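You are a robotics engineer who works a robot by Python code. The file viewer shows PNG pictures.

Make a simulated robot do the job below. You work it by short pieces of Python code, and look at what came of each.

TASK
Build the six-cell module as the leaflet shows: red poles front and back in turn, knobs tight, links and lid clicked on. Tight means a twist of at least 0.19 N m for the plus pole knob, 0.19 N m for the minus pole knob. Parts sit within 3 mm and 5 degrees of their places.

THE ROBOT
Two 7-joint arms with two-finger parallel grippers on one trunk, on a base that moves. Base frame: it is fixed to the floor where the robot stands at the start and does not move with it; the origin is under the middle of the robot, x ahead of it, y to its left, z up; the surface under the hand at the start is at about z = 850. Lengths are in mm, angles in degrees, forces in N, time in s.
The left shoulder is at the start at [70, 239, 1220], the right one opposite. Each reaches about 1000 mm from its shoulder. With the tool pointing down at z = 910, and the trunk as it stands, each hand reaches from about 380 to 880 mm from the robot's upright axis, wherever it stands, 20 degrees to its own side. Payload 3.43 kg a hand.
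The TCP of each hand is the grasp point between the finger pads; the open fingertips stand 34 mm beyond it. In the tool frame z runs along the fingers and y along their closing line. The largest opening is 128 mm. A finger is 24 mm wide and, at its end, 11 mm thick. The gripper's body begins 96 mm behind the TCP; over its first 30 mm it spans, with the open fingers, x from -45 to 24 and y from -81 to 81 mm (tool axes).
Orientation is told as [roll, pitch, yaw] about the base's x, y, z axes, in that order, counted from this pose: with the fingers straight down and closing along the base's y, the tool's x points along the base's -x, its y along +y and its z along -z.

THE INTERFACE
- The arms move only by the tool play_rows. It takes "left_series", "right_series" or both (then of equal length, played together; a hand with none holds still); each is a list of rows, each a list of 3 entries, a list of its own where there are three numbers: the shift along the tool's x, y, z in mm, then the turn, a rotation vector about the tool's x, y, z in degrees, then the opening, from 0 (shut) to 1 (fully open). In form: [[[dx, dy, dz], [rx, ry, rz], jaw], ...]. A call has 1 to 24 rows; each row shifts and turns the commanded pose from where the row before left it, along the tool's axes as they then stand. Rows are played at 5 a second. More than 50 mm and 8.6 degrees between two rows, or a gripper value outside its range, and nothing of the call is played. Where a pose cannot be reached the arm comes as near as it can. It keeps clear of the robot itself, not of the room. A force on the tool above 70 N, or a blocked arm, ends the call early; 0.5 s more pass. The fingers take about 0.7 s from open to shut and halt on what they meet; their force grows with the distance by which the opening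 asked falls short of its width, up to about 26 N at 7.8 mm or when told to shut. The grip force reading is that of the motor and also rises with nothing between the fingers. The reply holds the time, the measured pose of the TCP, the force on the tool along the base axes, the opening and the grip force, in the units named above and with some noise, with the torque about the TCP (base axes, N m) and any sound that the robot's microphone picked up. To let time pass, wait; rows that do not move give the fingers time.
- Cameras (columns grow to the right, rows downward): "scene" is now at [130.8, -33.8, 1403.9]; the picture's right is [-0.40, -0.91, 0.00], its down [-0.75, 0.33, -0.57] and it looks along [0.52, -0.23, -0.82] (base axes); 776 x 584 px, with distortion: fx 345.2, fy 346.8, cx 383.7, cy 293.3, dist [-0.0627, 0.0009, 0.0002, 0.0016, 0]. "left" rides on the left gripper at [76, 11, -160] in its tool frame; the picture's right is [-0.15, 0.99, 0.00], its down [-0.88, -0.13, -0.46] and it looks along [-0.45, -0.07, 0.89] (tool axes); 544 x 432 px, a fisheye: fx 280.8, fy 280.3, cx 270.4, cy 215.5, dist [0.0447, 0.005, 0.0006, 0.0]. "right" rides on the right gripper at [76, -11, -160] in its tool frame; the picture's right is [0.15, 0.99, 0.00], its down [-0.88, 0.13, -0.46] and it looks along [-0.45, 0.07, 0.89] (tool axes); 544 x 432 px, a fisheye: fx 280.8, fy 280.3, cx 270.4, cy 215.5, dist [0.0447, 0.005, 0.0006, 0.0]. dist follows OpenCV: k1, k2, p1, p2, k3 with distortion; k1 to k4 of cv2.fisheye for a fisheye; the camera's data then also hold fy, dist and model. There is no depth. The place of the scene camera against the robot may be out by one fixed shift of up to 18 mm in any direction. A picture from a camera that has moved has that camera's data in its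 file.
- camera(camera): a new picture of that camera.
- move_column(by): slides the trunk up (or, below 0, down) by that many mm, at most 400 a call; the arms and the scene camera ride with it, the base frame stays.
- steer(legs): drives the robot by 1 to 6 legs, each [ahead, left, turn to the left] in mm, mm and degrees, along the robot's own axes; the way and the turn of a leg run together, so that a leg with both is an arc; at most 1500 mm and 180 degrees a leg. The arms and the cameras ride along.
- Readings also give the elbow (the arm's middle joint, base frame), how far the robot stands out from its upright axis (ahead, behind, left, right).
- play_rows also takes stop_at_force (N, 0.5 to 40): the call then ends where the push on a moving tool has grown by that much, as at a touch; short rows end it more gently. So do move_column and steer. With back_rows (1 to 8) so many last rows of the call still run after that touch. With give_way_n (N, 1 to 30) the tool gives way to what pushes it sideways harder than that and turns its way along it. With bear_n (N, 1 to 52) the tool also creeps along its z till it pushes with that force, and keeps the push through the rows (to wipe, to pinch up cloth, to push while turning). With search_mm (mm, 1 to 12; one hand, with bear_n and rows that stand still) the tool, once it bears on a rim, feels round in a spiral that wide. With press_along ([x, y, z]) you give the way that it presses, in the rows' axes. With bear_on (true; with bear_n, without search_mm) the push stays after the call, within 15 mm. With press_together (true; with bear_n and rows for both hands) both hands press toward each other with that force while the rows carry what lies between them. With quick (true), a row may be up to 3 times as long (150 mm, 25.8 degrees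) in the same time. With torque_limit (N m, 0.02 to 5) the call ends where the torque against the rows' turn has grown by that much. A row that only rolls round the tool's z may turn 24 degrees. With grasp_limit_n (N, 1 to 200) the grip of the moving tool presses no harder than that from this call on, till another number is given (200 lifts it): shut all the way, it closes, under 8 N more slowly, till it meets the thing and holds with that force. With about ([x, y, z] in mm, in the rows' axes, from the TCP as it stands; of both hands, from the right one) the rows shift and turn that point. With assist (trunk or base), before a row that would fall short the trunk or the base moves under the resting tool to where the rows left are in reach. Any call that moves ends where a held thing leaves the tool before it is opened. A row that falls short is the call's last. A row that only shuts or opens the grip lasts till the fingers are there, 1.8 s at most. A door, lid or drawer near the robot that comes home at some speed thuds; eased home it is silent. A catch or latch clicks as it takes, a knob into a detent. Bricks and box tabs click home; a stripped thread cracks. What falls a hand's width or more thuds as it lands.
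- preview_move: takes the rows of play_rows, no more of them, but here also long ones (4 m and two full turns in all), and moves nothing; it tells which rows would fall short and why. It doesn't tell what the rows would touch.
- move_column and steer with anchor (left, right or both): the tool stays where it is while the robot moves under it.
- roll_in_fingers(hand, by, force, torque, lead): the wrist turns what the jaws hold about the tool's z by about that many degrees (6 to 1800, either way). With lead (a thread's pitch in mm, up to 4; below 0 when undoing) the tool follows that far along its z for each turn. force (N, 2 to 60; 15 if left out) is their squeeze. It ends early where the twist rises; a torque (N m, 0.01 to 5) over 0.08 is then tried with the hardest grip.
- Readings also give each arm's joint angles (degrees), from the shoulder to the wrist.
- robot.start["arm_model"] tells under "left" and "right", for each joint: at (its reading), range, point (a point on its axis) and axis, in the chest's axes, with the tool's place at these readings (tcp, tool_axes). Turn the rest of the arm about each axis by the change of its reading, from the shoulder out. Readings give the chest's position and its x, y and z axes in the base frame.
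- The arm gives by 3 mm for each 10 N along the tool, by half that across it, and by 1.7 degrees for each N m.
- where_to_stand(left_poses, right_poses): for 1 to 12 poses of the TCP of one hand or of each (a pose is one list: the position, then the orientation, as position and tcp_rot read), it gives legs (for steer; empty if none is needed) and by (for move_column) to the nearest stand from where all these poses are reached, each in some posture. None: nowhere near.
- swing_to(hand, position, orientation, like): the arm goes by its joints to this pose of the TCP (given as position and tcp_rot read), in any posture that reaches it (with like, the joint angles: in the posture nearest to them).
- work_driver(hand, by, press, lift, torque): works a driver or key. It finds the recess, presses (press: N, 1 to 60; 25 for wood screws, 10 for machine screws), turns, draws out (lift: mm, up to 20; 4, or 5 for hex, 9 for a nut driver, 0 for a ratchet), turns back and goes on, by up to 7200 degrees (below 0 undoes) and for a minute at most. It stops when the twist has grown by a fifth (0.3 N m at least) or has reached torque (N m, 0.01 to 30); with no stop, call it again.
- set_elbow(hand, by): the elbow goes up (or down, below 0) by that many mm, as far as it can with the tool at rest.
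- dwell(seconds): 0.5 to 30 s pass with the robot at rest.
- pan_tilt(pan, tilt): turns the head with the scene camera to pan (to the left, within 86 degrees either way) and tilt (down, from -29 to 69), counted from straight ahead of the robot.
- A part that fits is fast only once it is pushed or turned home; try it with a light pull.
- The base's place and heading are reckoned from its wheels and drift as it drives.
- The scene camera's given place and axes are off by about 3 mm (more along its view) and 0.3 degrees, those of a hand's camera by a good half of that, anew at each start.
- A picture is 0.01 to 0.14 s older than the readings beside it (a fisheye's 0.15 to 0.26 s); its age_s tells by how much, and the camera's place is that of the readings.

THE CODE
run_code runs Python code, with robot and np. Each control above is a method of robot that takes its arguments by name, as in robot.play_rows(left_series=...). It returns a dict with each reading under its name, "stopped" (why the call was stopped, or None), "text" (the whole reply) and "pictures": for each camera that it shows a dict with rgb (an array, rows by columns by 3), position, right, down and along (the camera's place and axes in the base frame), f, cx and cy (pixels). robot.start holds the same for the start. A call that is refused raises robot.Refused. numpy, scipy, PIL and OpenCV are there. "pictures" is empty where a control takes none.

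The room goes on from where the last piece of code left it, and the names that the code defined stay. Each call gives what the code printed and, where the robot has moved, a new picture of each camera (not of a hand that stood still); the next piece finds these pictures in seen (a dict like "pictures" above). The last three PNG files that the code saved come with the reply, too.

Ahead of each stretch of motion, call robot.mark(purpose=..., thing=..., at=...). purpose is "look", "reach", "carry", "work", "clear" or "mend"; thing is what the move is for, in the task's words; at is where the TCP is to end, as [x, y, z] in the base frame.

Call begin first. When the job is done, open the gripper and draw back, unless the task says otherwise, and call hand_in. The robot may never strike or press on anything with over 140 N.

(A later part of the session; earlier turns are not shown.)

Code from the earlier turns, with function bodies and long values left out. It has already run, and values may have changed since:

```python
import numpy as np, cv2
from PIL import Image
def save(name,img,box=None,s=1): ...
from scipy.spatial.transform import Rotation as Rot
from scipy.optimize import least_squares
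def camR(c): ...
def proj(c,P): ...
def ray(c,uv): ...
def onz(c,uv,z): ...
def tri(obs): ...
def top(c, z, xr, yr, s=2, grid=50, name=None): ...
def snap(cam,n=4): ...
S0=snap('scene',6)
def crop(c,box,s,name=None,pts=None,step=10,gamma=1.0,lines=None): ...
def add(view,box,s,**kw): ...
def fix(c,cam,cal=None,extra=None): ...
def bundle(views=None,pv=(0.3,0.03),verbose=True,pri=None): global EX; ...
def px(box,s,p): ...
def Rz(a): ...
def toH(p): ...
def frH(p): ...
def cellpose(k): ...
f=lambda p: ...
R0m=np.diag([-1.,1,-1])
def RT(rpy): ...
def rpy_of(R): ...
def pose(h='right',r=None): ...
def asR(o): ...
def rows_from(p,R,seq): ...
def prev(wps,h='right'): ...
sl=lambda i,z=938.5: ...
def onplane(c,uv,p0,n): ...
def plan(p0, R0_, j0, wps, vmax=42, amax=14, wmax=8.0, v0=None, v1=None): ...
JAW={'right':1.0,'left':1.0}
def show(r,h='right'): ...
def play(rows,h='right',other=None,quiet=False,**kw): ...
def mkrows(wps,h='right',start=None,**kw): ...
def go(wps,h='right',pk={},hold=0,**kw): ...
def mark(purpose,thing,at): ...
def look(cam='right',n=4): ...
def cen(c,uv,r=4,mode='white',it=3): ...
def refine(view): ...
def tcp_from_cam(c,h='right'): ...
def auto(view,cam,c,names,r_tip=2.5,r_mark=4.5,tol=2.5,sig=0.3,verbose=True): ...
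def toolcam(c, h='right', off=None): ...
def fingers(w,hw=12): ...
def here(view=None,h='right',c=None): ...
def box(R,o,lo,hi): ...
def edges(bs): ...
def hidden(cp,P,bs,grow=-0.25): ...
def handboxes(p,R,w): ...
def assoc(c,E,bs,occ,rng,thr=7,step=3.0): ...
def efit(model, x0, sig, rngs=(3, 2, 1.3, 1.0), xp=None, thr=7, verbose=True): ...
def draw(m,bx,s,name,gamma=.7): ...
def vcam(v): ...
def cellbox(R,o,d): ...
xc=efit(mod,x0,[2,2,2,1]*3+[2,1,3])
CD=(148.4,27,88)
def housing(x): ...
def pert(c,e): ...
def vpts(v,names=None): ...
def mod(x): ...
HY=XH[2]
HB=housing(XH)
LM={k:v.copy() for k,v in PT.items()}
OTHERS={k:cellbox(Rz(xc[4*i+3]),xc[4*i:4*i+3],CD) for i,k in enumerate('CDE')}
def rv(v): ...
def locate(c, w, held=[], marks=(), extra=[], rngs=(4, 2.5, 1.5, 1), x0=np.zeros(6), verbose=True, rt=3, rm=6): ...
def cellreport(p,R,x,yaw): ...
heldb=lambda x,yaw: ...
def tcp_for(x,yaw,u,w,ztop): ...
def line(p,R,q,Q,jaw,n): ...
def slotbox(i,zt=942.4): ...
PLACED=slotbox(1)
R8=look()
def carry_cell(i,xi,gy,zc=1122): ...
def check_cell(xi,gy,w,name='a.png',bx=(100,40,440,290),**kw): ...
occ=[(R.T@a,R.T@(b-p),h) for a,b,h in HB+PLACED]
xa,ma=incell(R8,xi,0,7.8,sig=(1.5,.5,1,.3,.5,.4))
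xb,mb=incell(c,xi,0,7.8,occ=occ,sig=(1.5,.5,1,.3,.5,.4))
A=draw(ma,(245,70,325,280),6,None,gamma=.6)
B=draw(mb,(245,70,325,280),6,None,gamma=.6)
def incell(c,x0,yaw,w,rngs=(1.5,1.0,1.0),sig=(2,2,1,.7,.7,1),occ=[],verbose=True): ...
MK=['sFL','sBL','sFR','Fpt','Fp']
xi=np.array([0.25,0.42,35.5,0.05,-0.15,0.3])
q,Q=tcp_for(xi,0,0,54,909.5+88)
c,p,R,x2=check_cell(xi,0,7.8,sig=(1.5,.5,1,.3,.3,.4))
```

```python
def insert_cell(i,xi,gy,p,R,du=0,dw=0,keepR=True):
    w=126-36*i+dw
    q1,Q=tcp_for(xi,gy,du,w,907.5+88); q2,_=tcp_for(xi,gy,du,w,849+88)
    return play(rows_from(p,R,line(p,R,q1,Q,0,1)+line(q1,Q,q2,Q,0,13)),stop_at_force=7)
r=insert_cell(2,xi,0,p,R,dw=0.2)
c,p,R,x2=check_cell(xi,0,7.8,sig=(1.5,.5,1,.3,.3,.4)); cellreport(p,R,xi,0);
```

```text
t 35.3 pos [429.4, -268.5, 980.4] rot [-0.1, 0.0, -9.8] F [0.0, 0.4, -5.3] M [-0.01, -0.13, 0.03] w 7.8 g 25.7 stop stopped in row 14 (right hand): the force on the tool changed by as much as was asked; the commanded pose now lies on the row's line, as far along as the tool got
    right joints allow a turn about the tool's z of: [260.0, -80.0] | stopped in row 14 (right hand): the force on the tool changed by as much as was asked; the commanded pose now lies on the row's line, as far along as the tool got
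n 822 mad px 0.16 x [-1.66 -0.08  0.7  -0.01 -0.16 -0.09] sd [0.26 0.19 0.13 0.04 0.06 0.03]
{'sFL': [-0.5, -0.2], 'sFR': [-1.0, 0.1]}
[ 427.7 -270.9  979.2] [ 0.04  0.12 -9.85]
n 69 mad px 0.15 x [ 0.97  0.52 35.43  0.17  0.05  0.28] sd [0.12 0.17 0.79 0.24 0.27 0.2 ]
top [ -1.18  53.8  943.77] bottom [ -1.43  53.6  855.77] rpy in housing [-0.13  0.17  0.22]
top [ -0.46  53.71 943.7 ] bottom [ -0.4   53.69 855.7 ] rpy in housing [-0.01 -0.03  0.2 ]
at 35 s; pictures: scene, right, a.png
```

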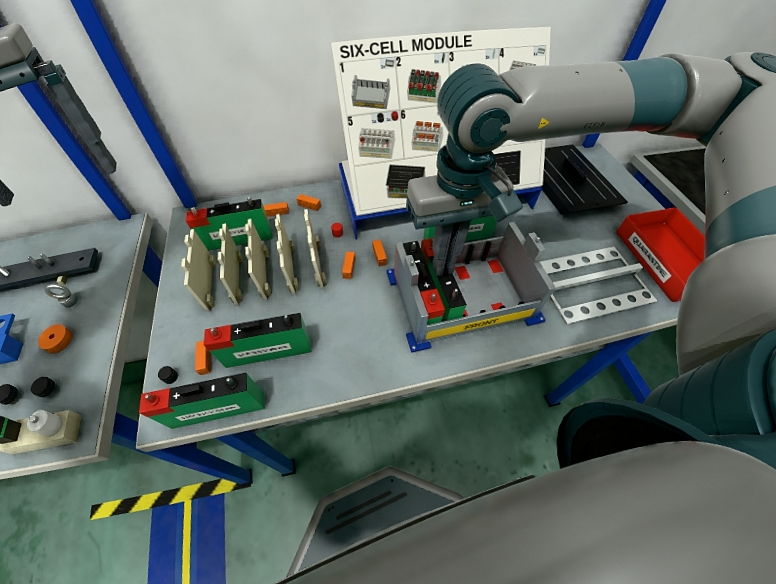

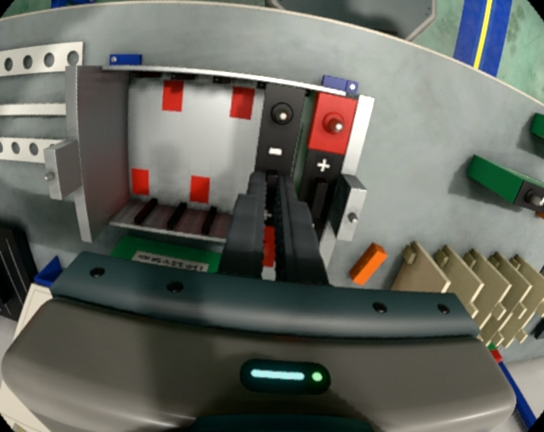

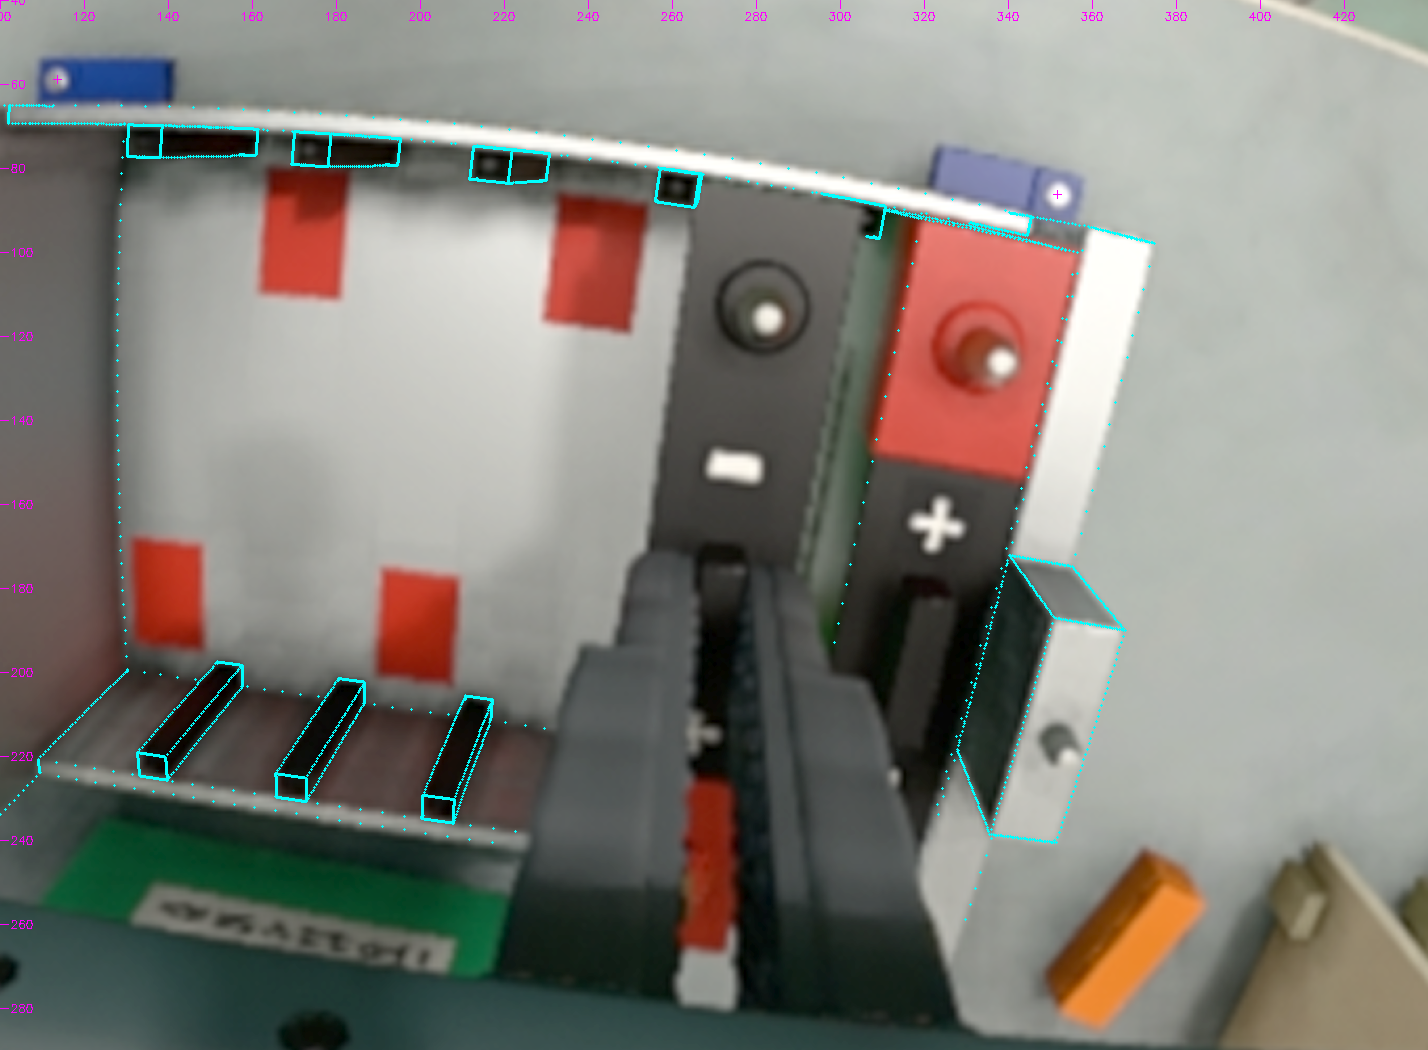

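```python
CP={k:(xc[4*i:4*i+3].copy(),xc[4*i+3]) for i,k in enumerate('CDE')}; CP['A']=cellpose('A')[:2]; CP['F']=cellpose('F')[:2]
def release_and_reach(i,jopen,tgt,gyaw,j,name,zc=1045,via=[],other=None):
    mark('clear','cell %d'%i,sl(i,1030))
    play([[[0,0,0.5],[0,0,0],JAW['right']],[[0,0,0],[0,0,0],jopen]],quiet=True)
    mark('reach',name,(tgt[0],tgt[1],975))
    p,R=here()
    rows=mkrows([([p[0],p[1],zc],R,jopen,25)]+via+[([tgt[0],tgt[1],zc],gyaw,j,25),([tgt[0],tgt[1],1000],gyaw,j)],start=(p,R))
    return play(rows,other=other(len(rows)) if other else None)
def overcell(k,gy,w,name='a.png',bx=(100,40,440,290)):
    # pose of a standing cell in the tool frame, from the hand camera
    c=look(); p,R=tcp_from_cam(c); o,y=CP[k]; base=R0m@Rz(gy)
    Rc=R.T@Rz(y)
    if (Rc[:,0]@base[:,0])<0: Rc=Rc@Rz(180)
    x0=np.r_[R.T@(o-p),np.degrees(Rot.from_matrix(Rc@base.T).as_rotvec())]
    x,m=incell(c,x0,gy,w,rngs=(2,1.2,1),sig=(2.5,2.5,1.5,.15,.15,1.0)); print('prior',x0.round(2)); draw(m,bx,4.2,name)
    return x
PLACED=slotbox(1,943.2)+slotbox(2,943.2)
r=release_and_reach(2,0.14,CP['C'][0],CP['C'][1]-180,0.2,'cell 3')
x=overcell('C',0,r['right_width'])
```

```text
t 39.9 pos [451.2, 51.5, 1001.8] rot [0.0, 0.0, -102.2] F [-0.2, -0.2, 0.1] M [-0.01, -0.01, 0.0] w 24.5 g 0.1 stop None
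    right joints allow a turn about the tool's z of: [150.0, -190.0]
n 104 mad px 0.28 x [-2.48 -1.13 63.4  -0.16 -0.17 -0.29] sd [0.11 0.08 0.49 0.15 0.12 0.09]
prior [-0.88 -0.7  61.3  -0.1  -0.15 -0.22]
at 40 s; pictures: scene, right, a.png
```

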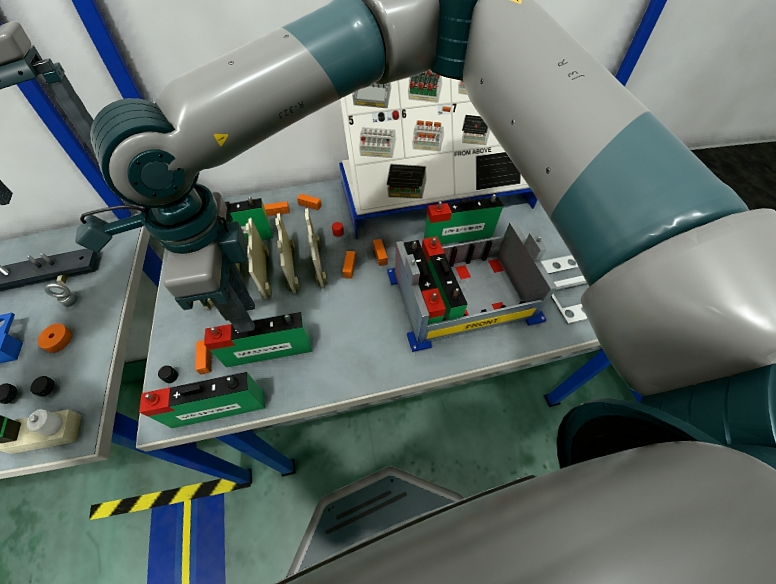

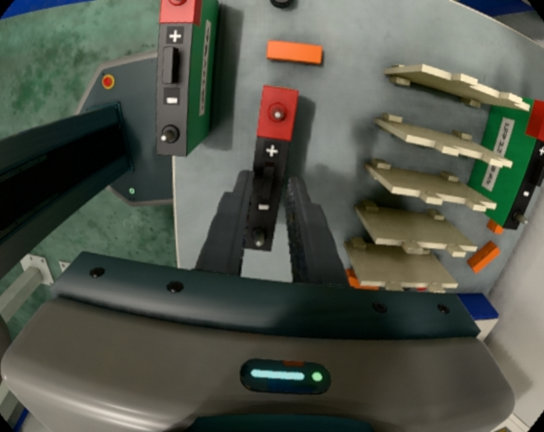

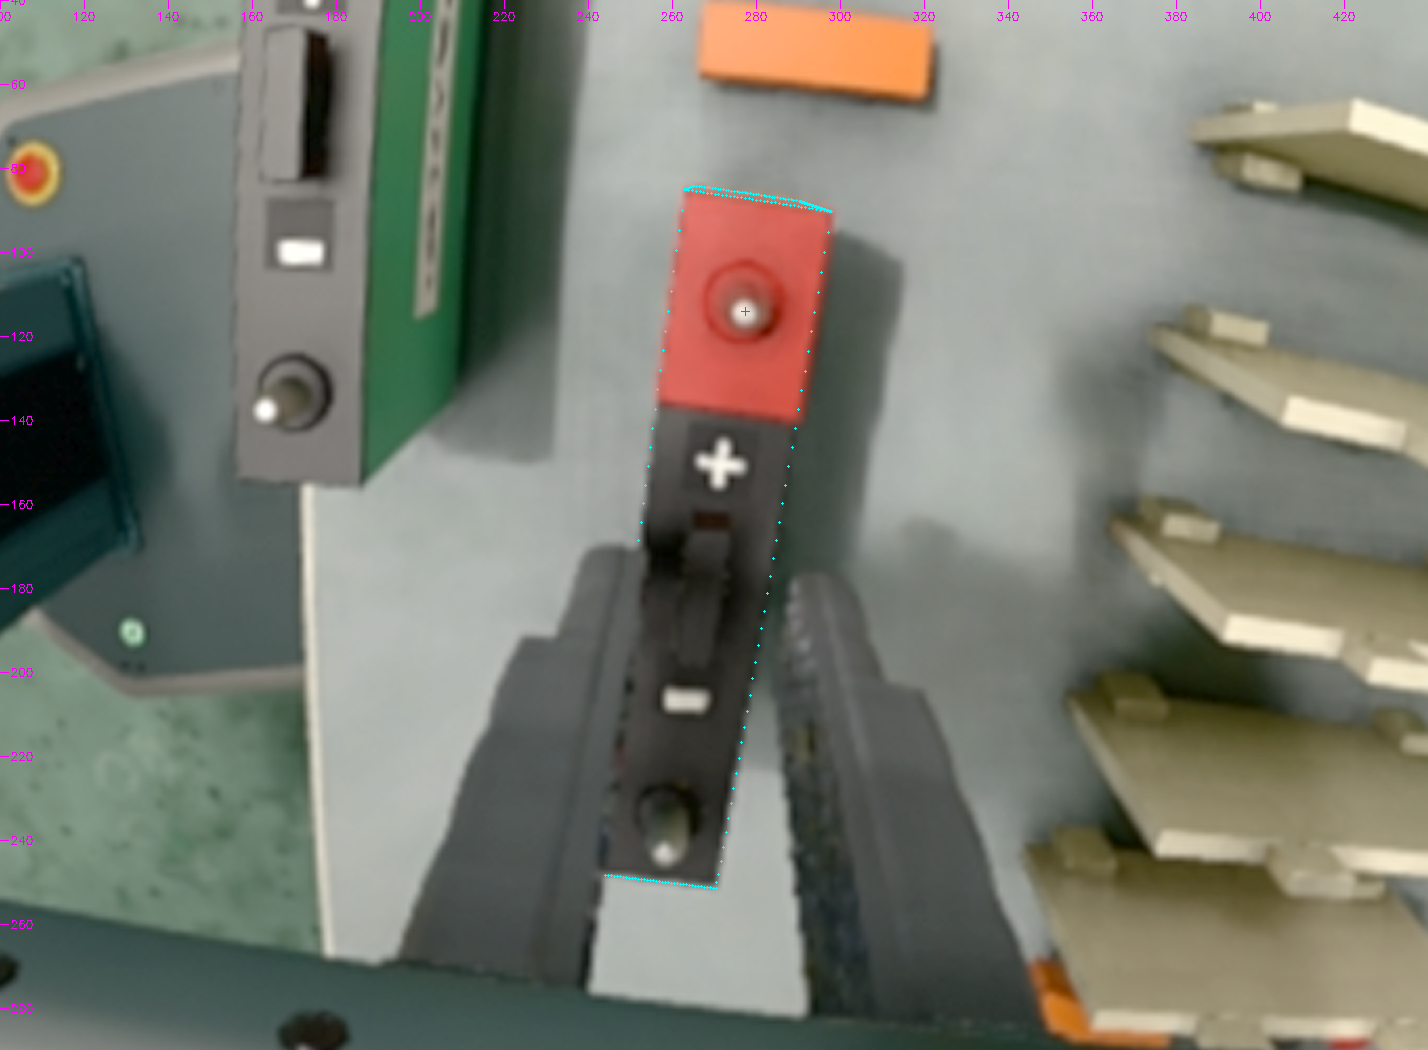

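```python
KEEP={}
def keepview(name,w,objs,rngs=(3,2,1.2,1),held=[]):
    c=look(); cf=fix(c,'right'); p,R=tcp_from_cam(c); occ=handboxes(p,R,w)+[(R@a,p+R@b,h) for a,b,h in held]
    x=efit(lambda x:[dict(c=pert(cf,x),bs=objs,occ=occ)],np.zeros(6),[1.2,1.2,1.2,.12,.12,.12],rngs)
    p,R=tcp_from_cam(pert(c,x)); KEEP[name]=(pert(cf,x),handboxes(p,R,w)+occ[5:]); return p,R
p,R=keepview('overC',24.5,OTHERS['C']+OTHERS['D']); print(p,(CP['C'][0]-p)@R)
def grab(x,j,zin=35.8,yb=0.4):
    d=np.array([x[0],x[1]-yb,x[2]-zin]); rot=np.array([x[3],x[4],x[5]-0.2]); 
    rows=[[[d[0]*.6,d[1]*.6,d[2]*.3],(rot*.6).tolist(),(JAW['right']+j)/2],[[d[0]*.4,d[1]*.4,d[2]*.4],(rot*.4).tolist(),j],[[0,0,d[2]*.2],[0,0,0],j],[[0,0,d[2]*.1],[0,0,0],j],[[0,0,0],[0,0,0],0.0]]
    return play(rows)
x[2]=62.6
r=grab(x,0.14)
c=look(); xi,m=incell(c,[0,0.4,35.8,0,0,0.2],0,r['right_width'],sig=(2,1,1.0,.3,.3,.5)); draw(m,(180,70,380,280),4,'a.png');
```

```text
n 233 mad px 0.19 x [ 1.14 -0.23 -1.75 -0.05  0.12  0.06] sd [0.36 0.42 0.29 0.09 0.08 0.06]
[ 451.36511979   50.32634667 1001.37978749] [-2.15082807 -1.13700652 62.69683271]
t 41.7 pos [449.4, 45.9, 974.9] rot [-0.1, 0.0, -101.6] F [1.6, -0.5, 4.0] M [-0.02, -0.06, -0.06] w 7.7 g 26.1 stop None
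    right joints allow a turn about the tool's z of: [150.0, -190.0]
n 75 mad px 0.19 x [ 1.74  0.73 35.06 -0.39 -0.04 -0.08] sd [0.08 0.19 0.7  0.27 0.12 0.22]
at 42 s; pictures: scene, right, a.png
```

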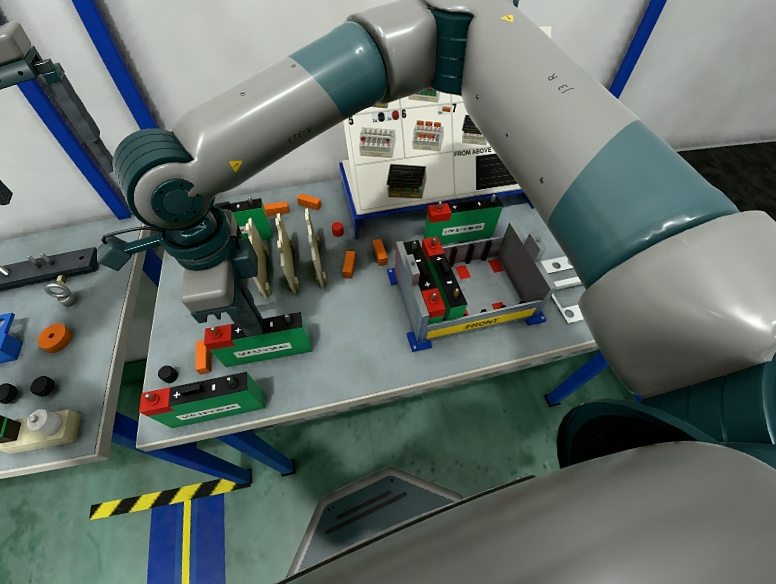

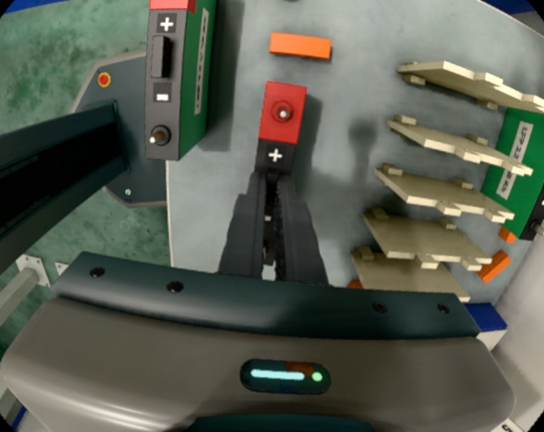

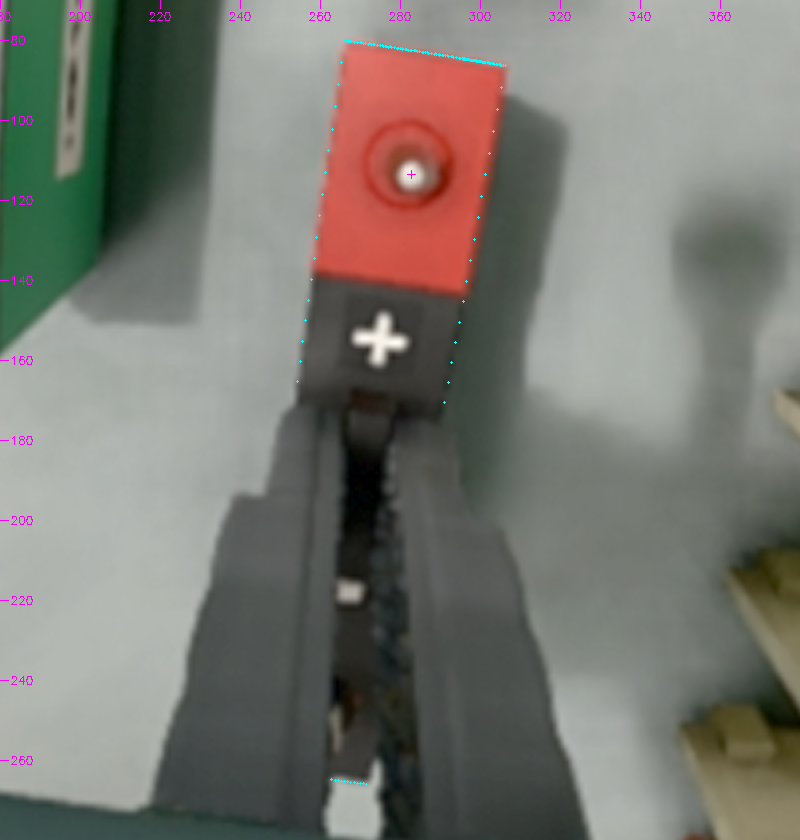

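```python
xi=np.array([1.7,0.5,35.0,0.0,-0.05,0.15])
p,R=keepview('atC',7.8,OTHERS['C']+OTHERS['D'])
CMD=[p.copy(),R.copy()]; LOG=[]
_play=play
def play(rows,h='right',other=None,quiet=False,**kw):
    r=_play(rows,h,other,quiet,**kw)
    if h=='right':
        p,R=CMD; tr=[p]; Rs=[R]
        for d,w,j in rows: p=p+R@np.array(d); R=R@rv(w); tr.append(p); Rs.append(R)
        if r['stopped'] or 'bear_n' in kw:
            pm,Rm=here(); p=np.array([p[0],p[1],pm[2]])
        CMD[0],CMD[1]=p,R
    return r
def logerr(tag,p,R):
    e=(p-CMD[0])@Rz(HY); a=np.degrees(Rot.from_matrix(R@CMD[1].T).as_rotvec())@Rz(HY); LOG.append((tag,e,a)); print('err vs commanded',tag,e.round(1),a.round(2))
OTHERS.pop('C')
r=carry_cell(3,xi,0)
c,p,R,x2=check_cell(xi,0,7.8,sig=(1.5,.5,1,.3,.3,.4)); cellreport(p,R,xi,0); logerr('hover3',p,R)
```

```text
n 213 mad px 0.12 x [ 0.87 -1.15 -1.3  -0.05  0.13  0.13] sd [0.3  0.34 0.27 0.09 0.08 0.07]
t 47.5 pos [423.3, -306.5, 1039.6] rot [-0.2, -0.3, -10.1] F [0.1, -0.3, -8.1] M [0.0, -0.01, 0.0] w 7.7 g 26.2 stop None
    right joints allow a turn about the tool's z of: [270.0, -70.0]
n 683 mad px 0.19 x [-1.64  0.4   0.64  0.04 -0.11 -0.11] sd [0.36 0.31 0.13 0.06 0.06 0.04]
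{'sFL': [-0.3, -0.5], 'sFR': [-0.8, 0.1]}
[ 422.8 -308.9 1037.3] [ -0.12  -0.1  -10.25]
n 80 mad px 0.14 x [ 2.43  0.72 33.5   0.17  0.41 -0.08] sd [0.1  0.16 0.68 0.23 0.12 0.18]
top [  -0.48   15.57 1003.83] bottom [ -0.94  15.14 915.83] rpy in housing [-0.28  0.3   0.18]
top [   0.25   15.35 1002.33] bottom [  0.49  15.17 914.33] rpy in housing [-0.12 -0.15 -0.05]
err vs commanded hover3 [-0.6 -4.4  0.1] [-0.15 -0.34 -0.11]
at 48 s; pictures: scene, right, a.png
```

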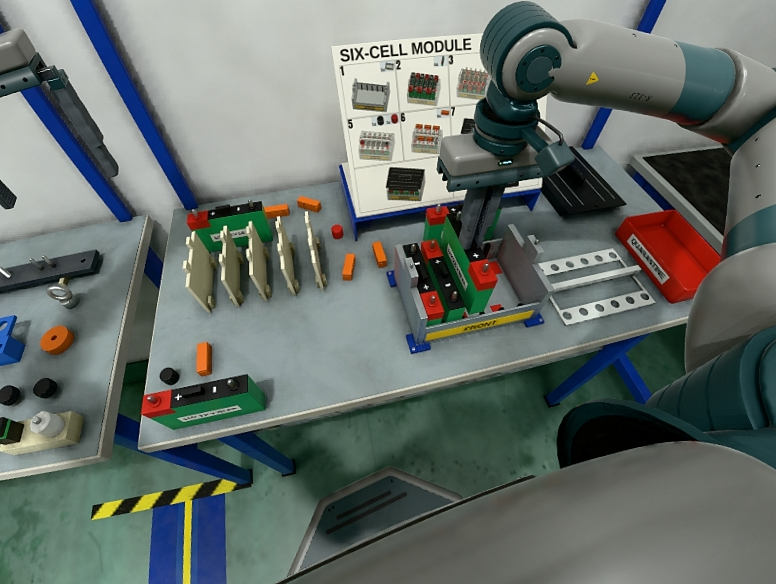

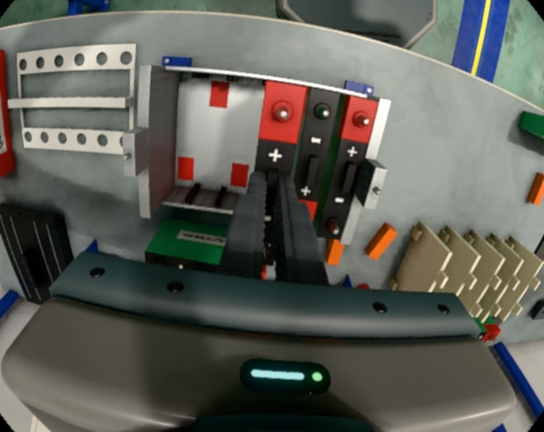

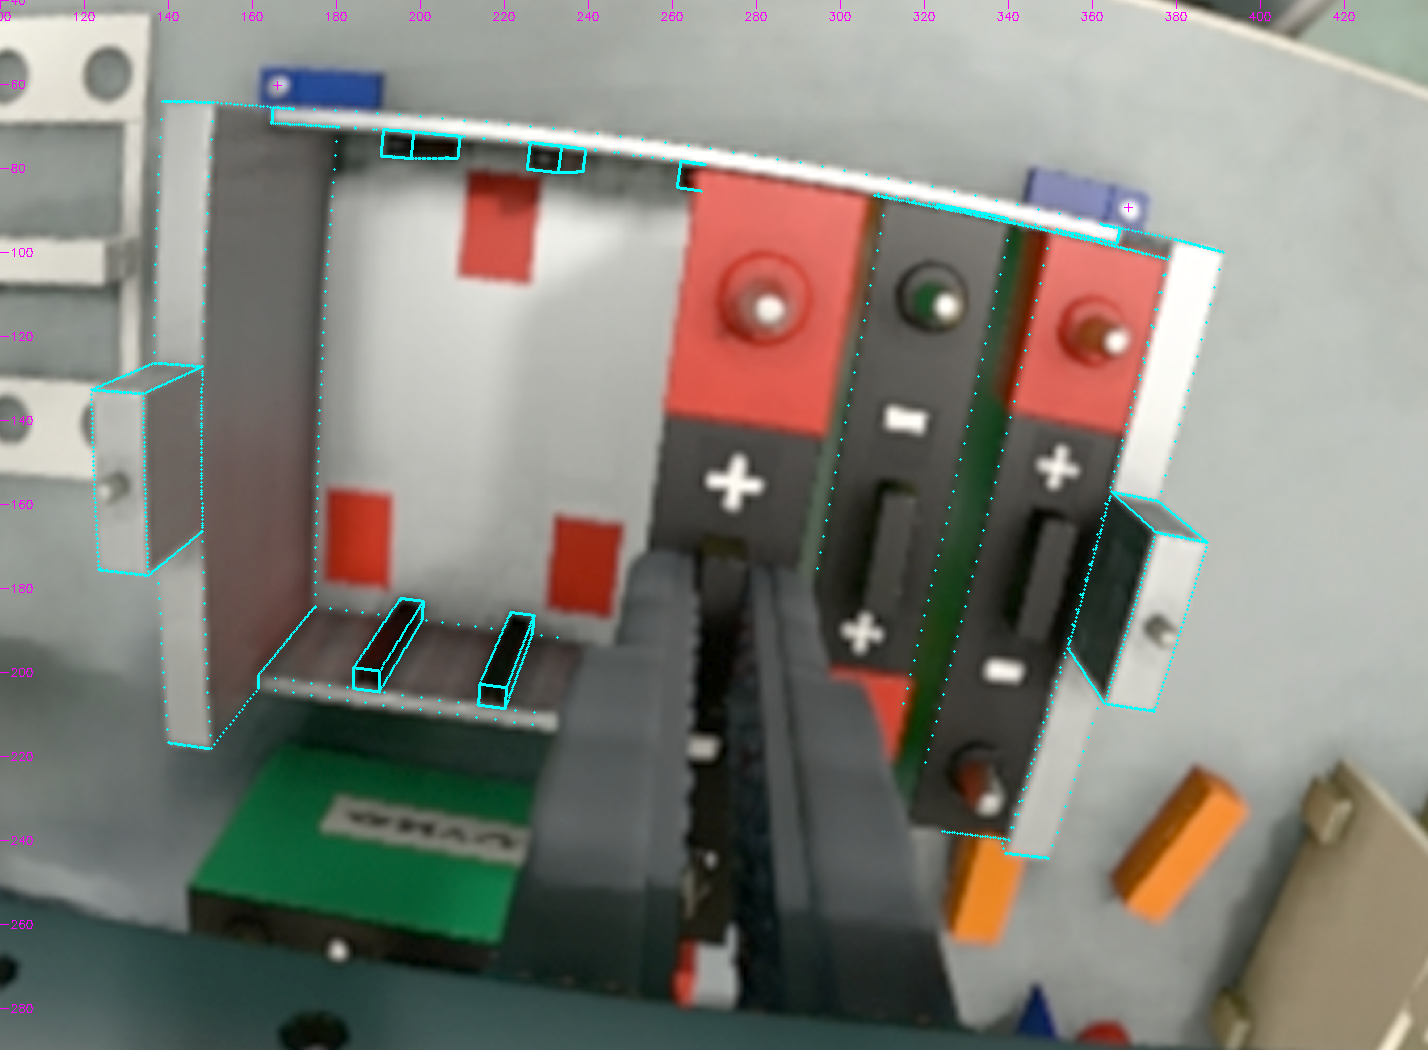

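```python
xi=np.array([1.85,0.7,35.0,0.0,0.0,0.15]); cellreport(p,R,xi,0)
q,Q=tcp_for(xi,0,0,18-0.6,909.5+88)
r=play(rows_from(p,R,line(p,R,q,R,0,2)))
c,p,R,x2=check_cell(xi,0,7.8,sig=(1.5,.5,.5,.3,.2,.4)); cellreport(p,R,xi,0); logerr('rim3',p,R)
```

```text
top [   0.1    15.55 1002.33] bottom [  0.26  15.37 914.33] rpy in housing [-0.12 -0.1  -0.05]
t 48.4 pos [424.7, -304.9, 1034.3] rot [-0.2, -0.3, -10.2] F [0.3, 0.2, -8.5] M [-0.01, -0.01, -0.02] w 7.7 g 25.9 stop None
    right joints allow a turn about the tool's z of: [270.0, -70.0]
n 737 mad px 0.22 x [-0.88 -0.88 -1.36  0.07 -0.07 -0.16] sd [0.34 0.3  0.13 0.06 0.06 0.04]
{'sFL': [-0.2, -0.4], 'sFR': [-0.7, 0.1]}
[ 424.4 -306.8 1033. ] [ -0.12  -0.18 -10.25]
n 77 mad px 0.23 x [ 1.77  0.68 34.86  0.08 -0.12  0.17] sd [0.08 0.17 0.45 0.24 0.1  0.19]
top [  1.49  17.89 998.16] bottom [  1.94  17.59 910.16] rpy in housing [-0.2  -0.29 -0.06]
top [  1.42  17.91 998.01] bottom [  1.69  17.73 910.01] rpy in housing [-0.12 -0.18 -0.04]
err vs commanded rim3 [ 0.7 -3.8  0.6] [-0.15 -0.41 -0.1 ]
at 48 s; pictures: scene, right, a.png
```

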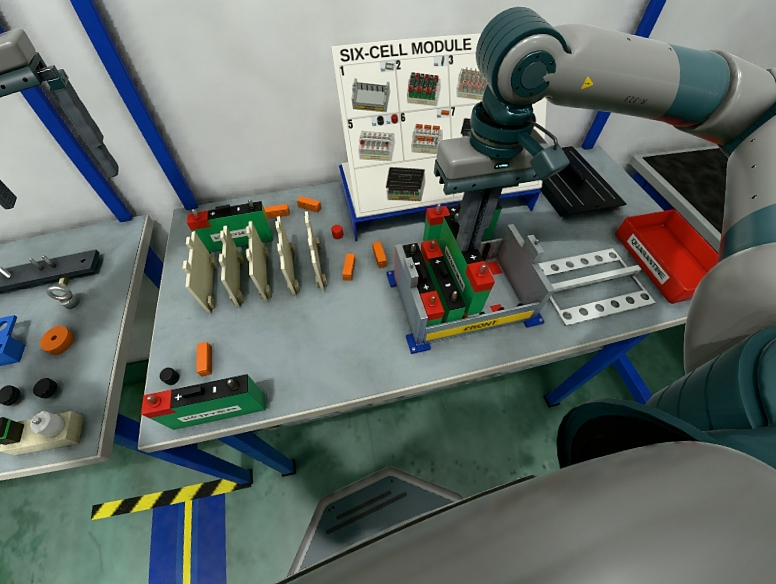

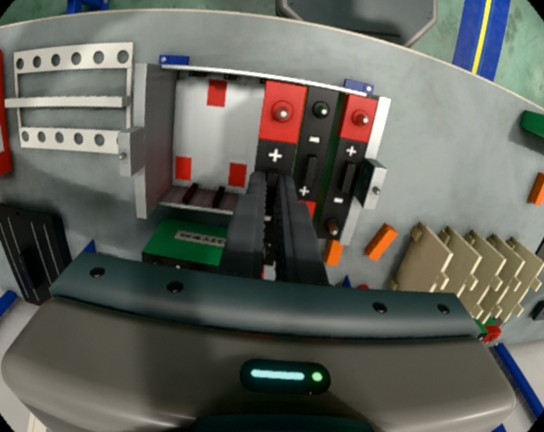

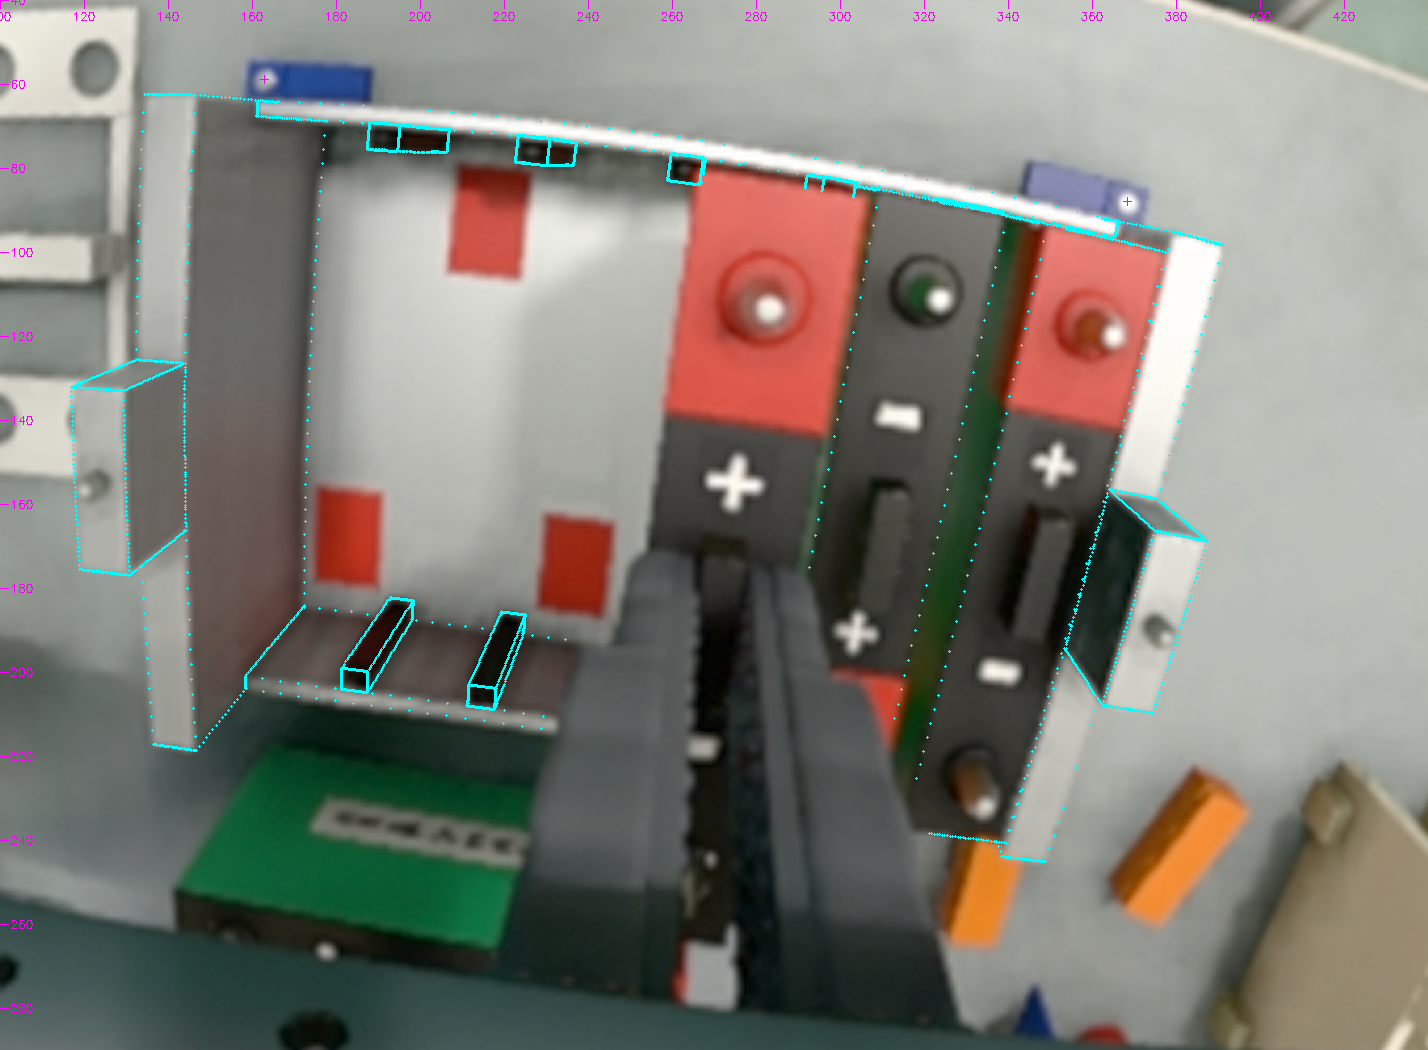

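```python
def insert_cell(i,xi,gy,p,R,du=0,dw=0,keepR=False,zrim=907.5):
    w=126-36*i+dw
    q1,Q=tcp_for(xi,gy,du,w,zrim+88); q2,_=tcp_for(xi,gy,du,w,849+88)
    if keepR: Q=R
    return play(rows_from(p,R,line(p,R,q1,Q,0,1)+line(q1,Q,q2,Q,0,13)),stop_at_force=7)
r=insert_cell(3,xi,0,p,R,du=0.1,keepR=True)
c,p,R,x2=check_cell(xi,0,7.8,sig=(1.5,.5,.5,.3,.2,.4)); cellreport(p,R,xi,0); logerr('in3',p,R)
```

```text
t 51.8 pos [423.1, -304.5, 979.3] rot [-0.1, -0.2, -10.1] F [-0.2, 0.5, -7.9] M [-0.02, -0.02, -0.04] w 7.7 g 26.1 stop stopped in row 14 (right hand): the force on the tool changed by as much as was asked; the commanded pose now lies on the row's line, as far along as the tool got
    right joints allow a turn about the tool's z of: [270.0, -70.0] | stopped in row 14 (right hand): the force on the tool changed by as much as was asked; the commanded pose now lies on the row's line, as far along as the tool got
n 911 mad px 0.21 x [ 0.86 -1.54  0.39  0.09 -0.02 -0.08] sd [0.25 0.19 0.08 0.04 0.05 0.03]
{'sFL': [-0.5, -0.5], 'sFR': [-1.0, 0.1]}
[ 422.7 -305.9  978.4] [ -0.08  -0.2  -10.24]
n 71 mad px 0.21 x [ 2.4   0.74 34.43  0.06  0.19 -0.01] sd [0.11 0.16 0.45 0.23 0.19 0.19]
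top [ -1.01  18.57 943.95] bottom [ -0.99  18.35 855.95] rpy in housing [-0.14 -0.01  0.12]
top [ -0.46  18.53 943.39] bottom [ -0.15  18.4  855.39] rpy in housing [-0.08 -0.2  -0.03]
err vs commanded in3 [ 0.5 -3.4 -0.9] [-0.11 -0.43 -0.09]
at 52 s; pictures: scene, right, a.png
```

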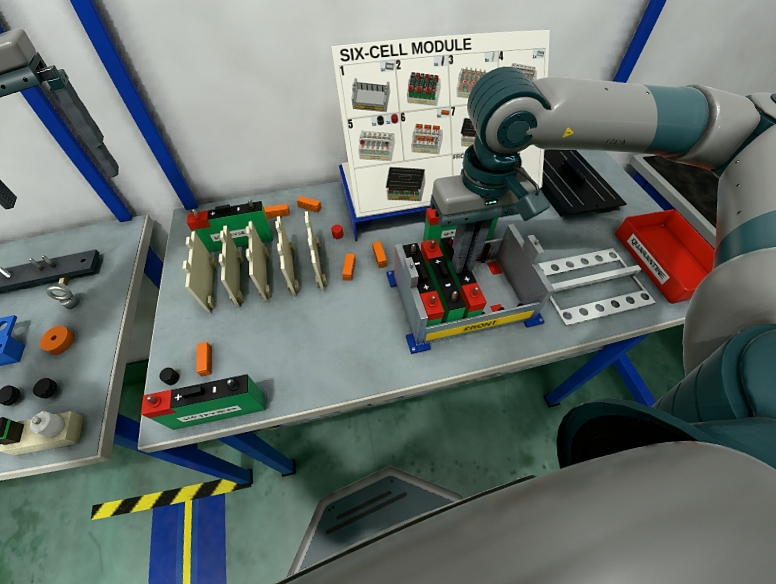

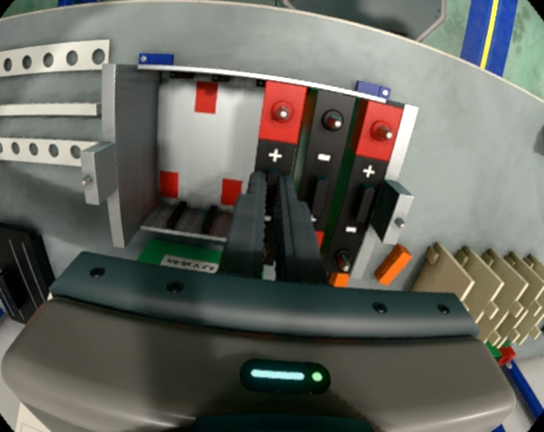

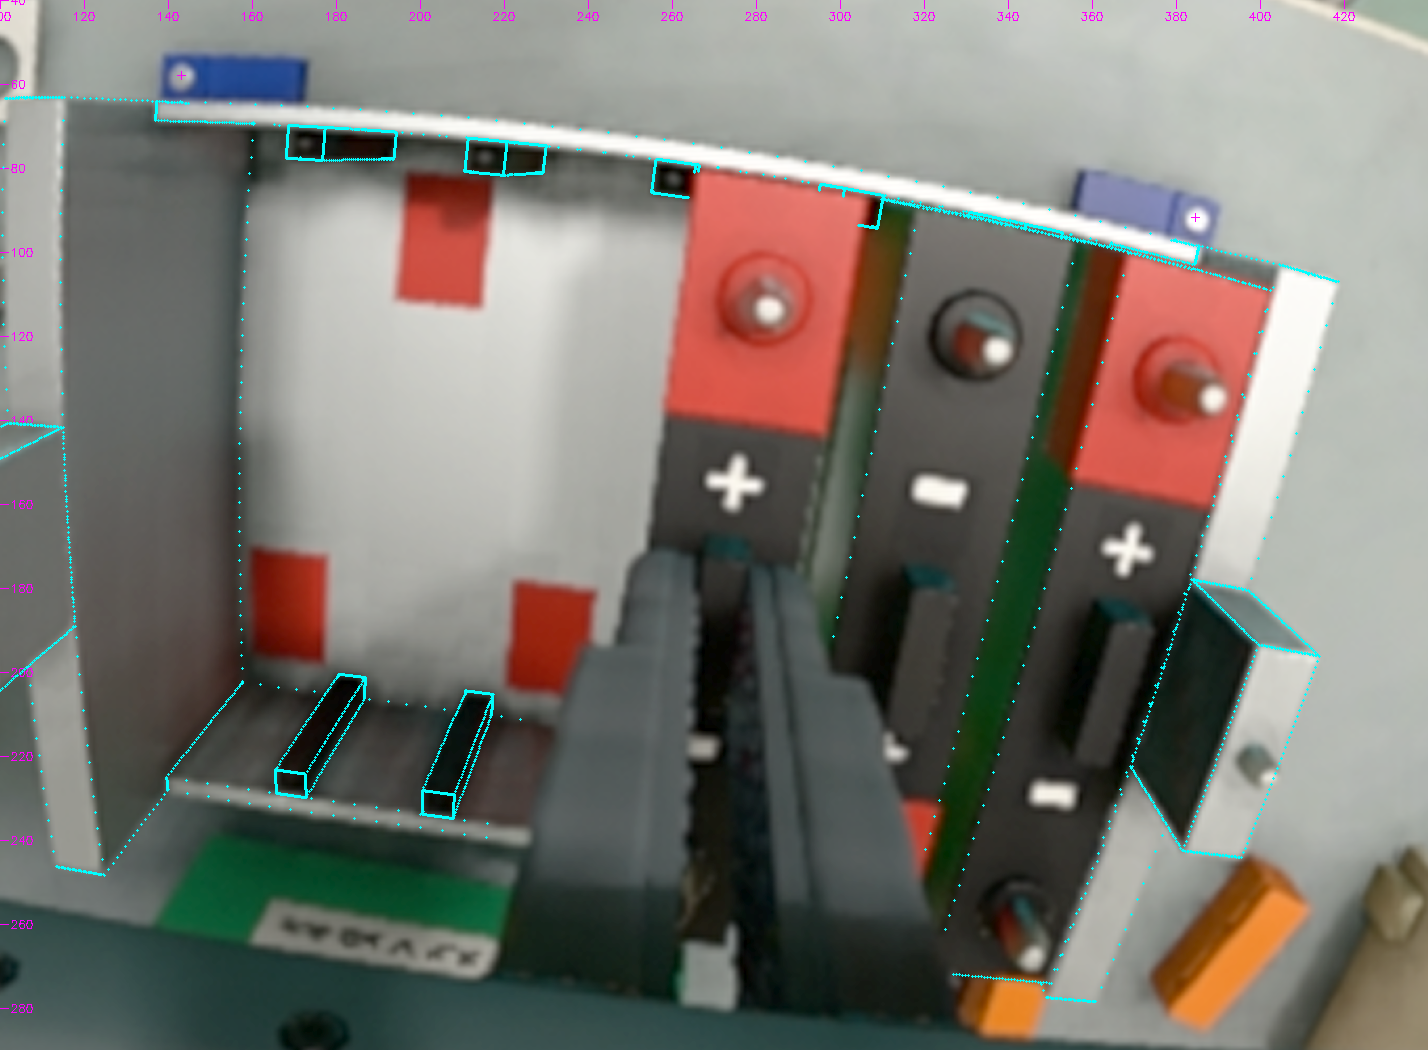

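```python
S=fix(S0,'scene')
for uv in [(174,209),(186,209),(197,207),(250,197),(585,149),(594,146)]: q=onz(S,uv,850); print(uv,q.round(),toH(q).round())
cA=CP['A']; print(cA,toH(cA[0]))
vs=[('S0',vcam('S0'),[]),('L0',vcam('L0'),handboxes(*here('L0','left'),128)),('k1',)+KEEP['overC'],('k2',)+KEEP['atC']]
xa=efit(lambda x:[dict(c=c_,bs=cellbox(Rz(x[2]),[x[0],x[1],938.7],CD),occ=o_) for n_,c_,o_ in vs],[cA[0][0],cA[0][1]+1.5,cA[1]],[2,2,1])
CP['A']=(np.array([xa[0],xa[1],938.7]),xa[2])
```

```text
(174, 209) [918. 179. 850.] [401. 584. 850.]
(186, 209) [904. 151. 850.] [393. 554. 850.]
(197, 207) [900. 125. 850.] [393. 527. 850.]
(250, 197) [879.  -2. 850.] [396. 399. 850.]
(585, 149) [ 705. -910.  850.] [ 388. -525.  850.]
(594, 146) [ 707. -946.  850.] [ 396. -561.  850.]
(array([741.37848415,  48.67746396, 938.5       ]), np.float64(79.5772003850347)) [251.06130596 423.97116273 938.5       ]
n 276 mad px 0.27 x [739.91  50.75  79.52] sd [0.12 0.16 0.16]
at 52 s; pictures: none, as the robot has not moved
```

```python
def release_and_reach(i,jopen,tgt,gyaw,j,name,zc=1045,via=[],other=None,dn=1.5):
    mark('clear','cell %d'%i,sl(i,1030))
    play([[[0,0,dn],[0,0,0],JAW['right']],[[0,0,0],[0,0,0],jopen]],quiet=True)
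    mark('reach',name,(tgt[0],tgt[1],975))
    p,R=here()
    rows=mkrows([([p[0],p[1],zc],R,jopen,25)]+via+[([tgt[0],tgt[1],zc],gyaw,j,25),([tgt[0],tgt[1],1000],gyaw,j)],start=(p,R))
    return play(rows,other=other(len(rows)) if other else None)
def leftaway(n):
    rows=mkrows([((560,470,1175),0,1.0)],'left'); print(len(rows),n)
    return rows+[[[0,0,0],[0,0,0],1.0]]*(n-len(rows))
PLACED+=slotbox(3,943.2)
r=release_and_reach(3,0.14,CP['A'][0],CP['A'][1]-90,0.36,'cell 4',other=leftaway)
show(r,'left')
x=overcell('A',90,r['right_width'])
```

```text
9 16
t 57.4 pos [738.5, 51.5, 1000.5] rot [0.1, -0.2, -10.3] F [0.0, -0.6, 0.2] M [0.02, 0.04, 0.0] w 46.0 g 0.0 stop None
    left joints allow a turn about the tool's z of: [200.0, -140.0] | right joints allow a turn about the tool's z of: [290.0, -50.0]
t 57.4 pos [561.1, 467.1, 1177.1] rot [0.0, 0.1, 0.0] F [0.2, 0.3, 0.0] M [0.02, 0.03, -0.01] w 127.8 g 0.1 stop None
    left joints allow a turn about the tool's z of: [200.0, -140.0] | right joints allow a turn about the tool's z of: [290.0, -50.0]
n 162 mad px 0.11 x [-2.15 -2.12 60.35  0.07 -0.1   0.04] sd [0.1  0.08 0.27 0.13 0.09 0.08]
prior [-0.02 -1.45 59.37  0.04  0.05  0.28]
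at 57 s; pictures: scene, right, left, a.png
```

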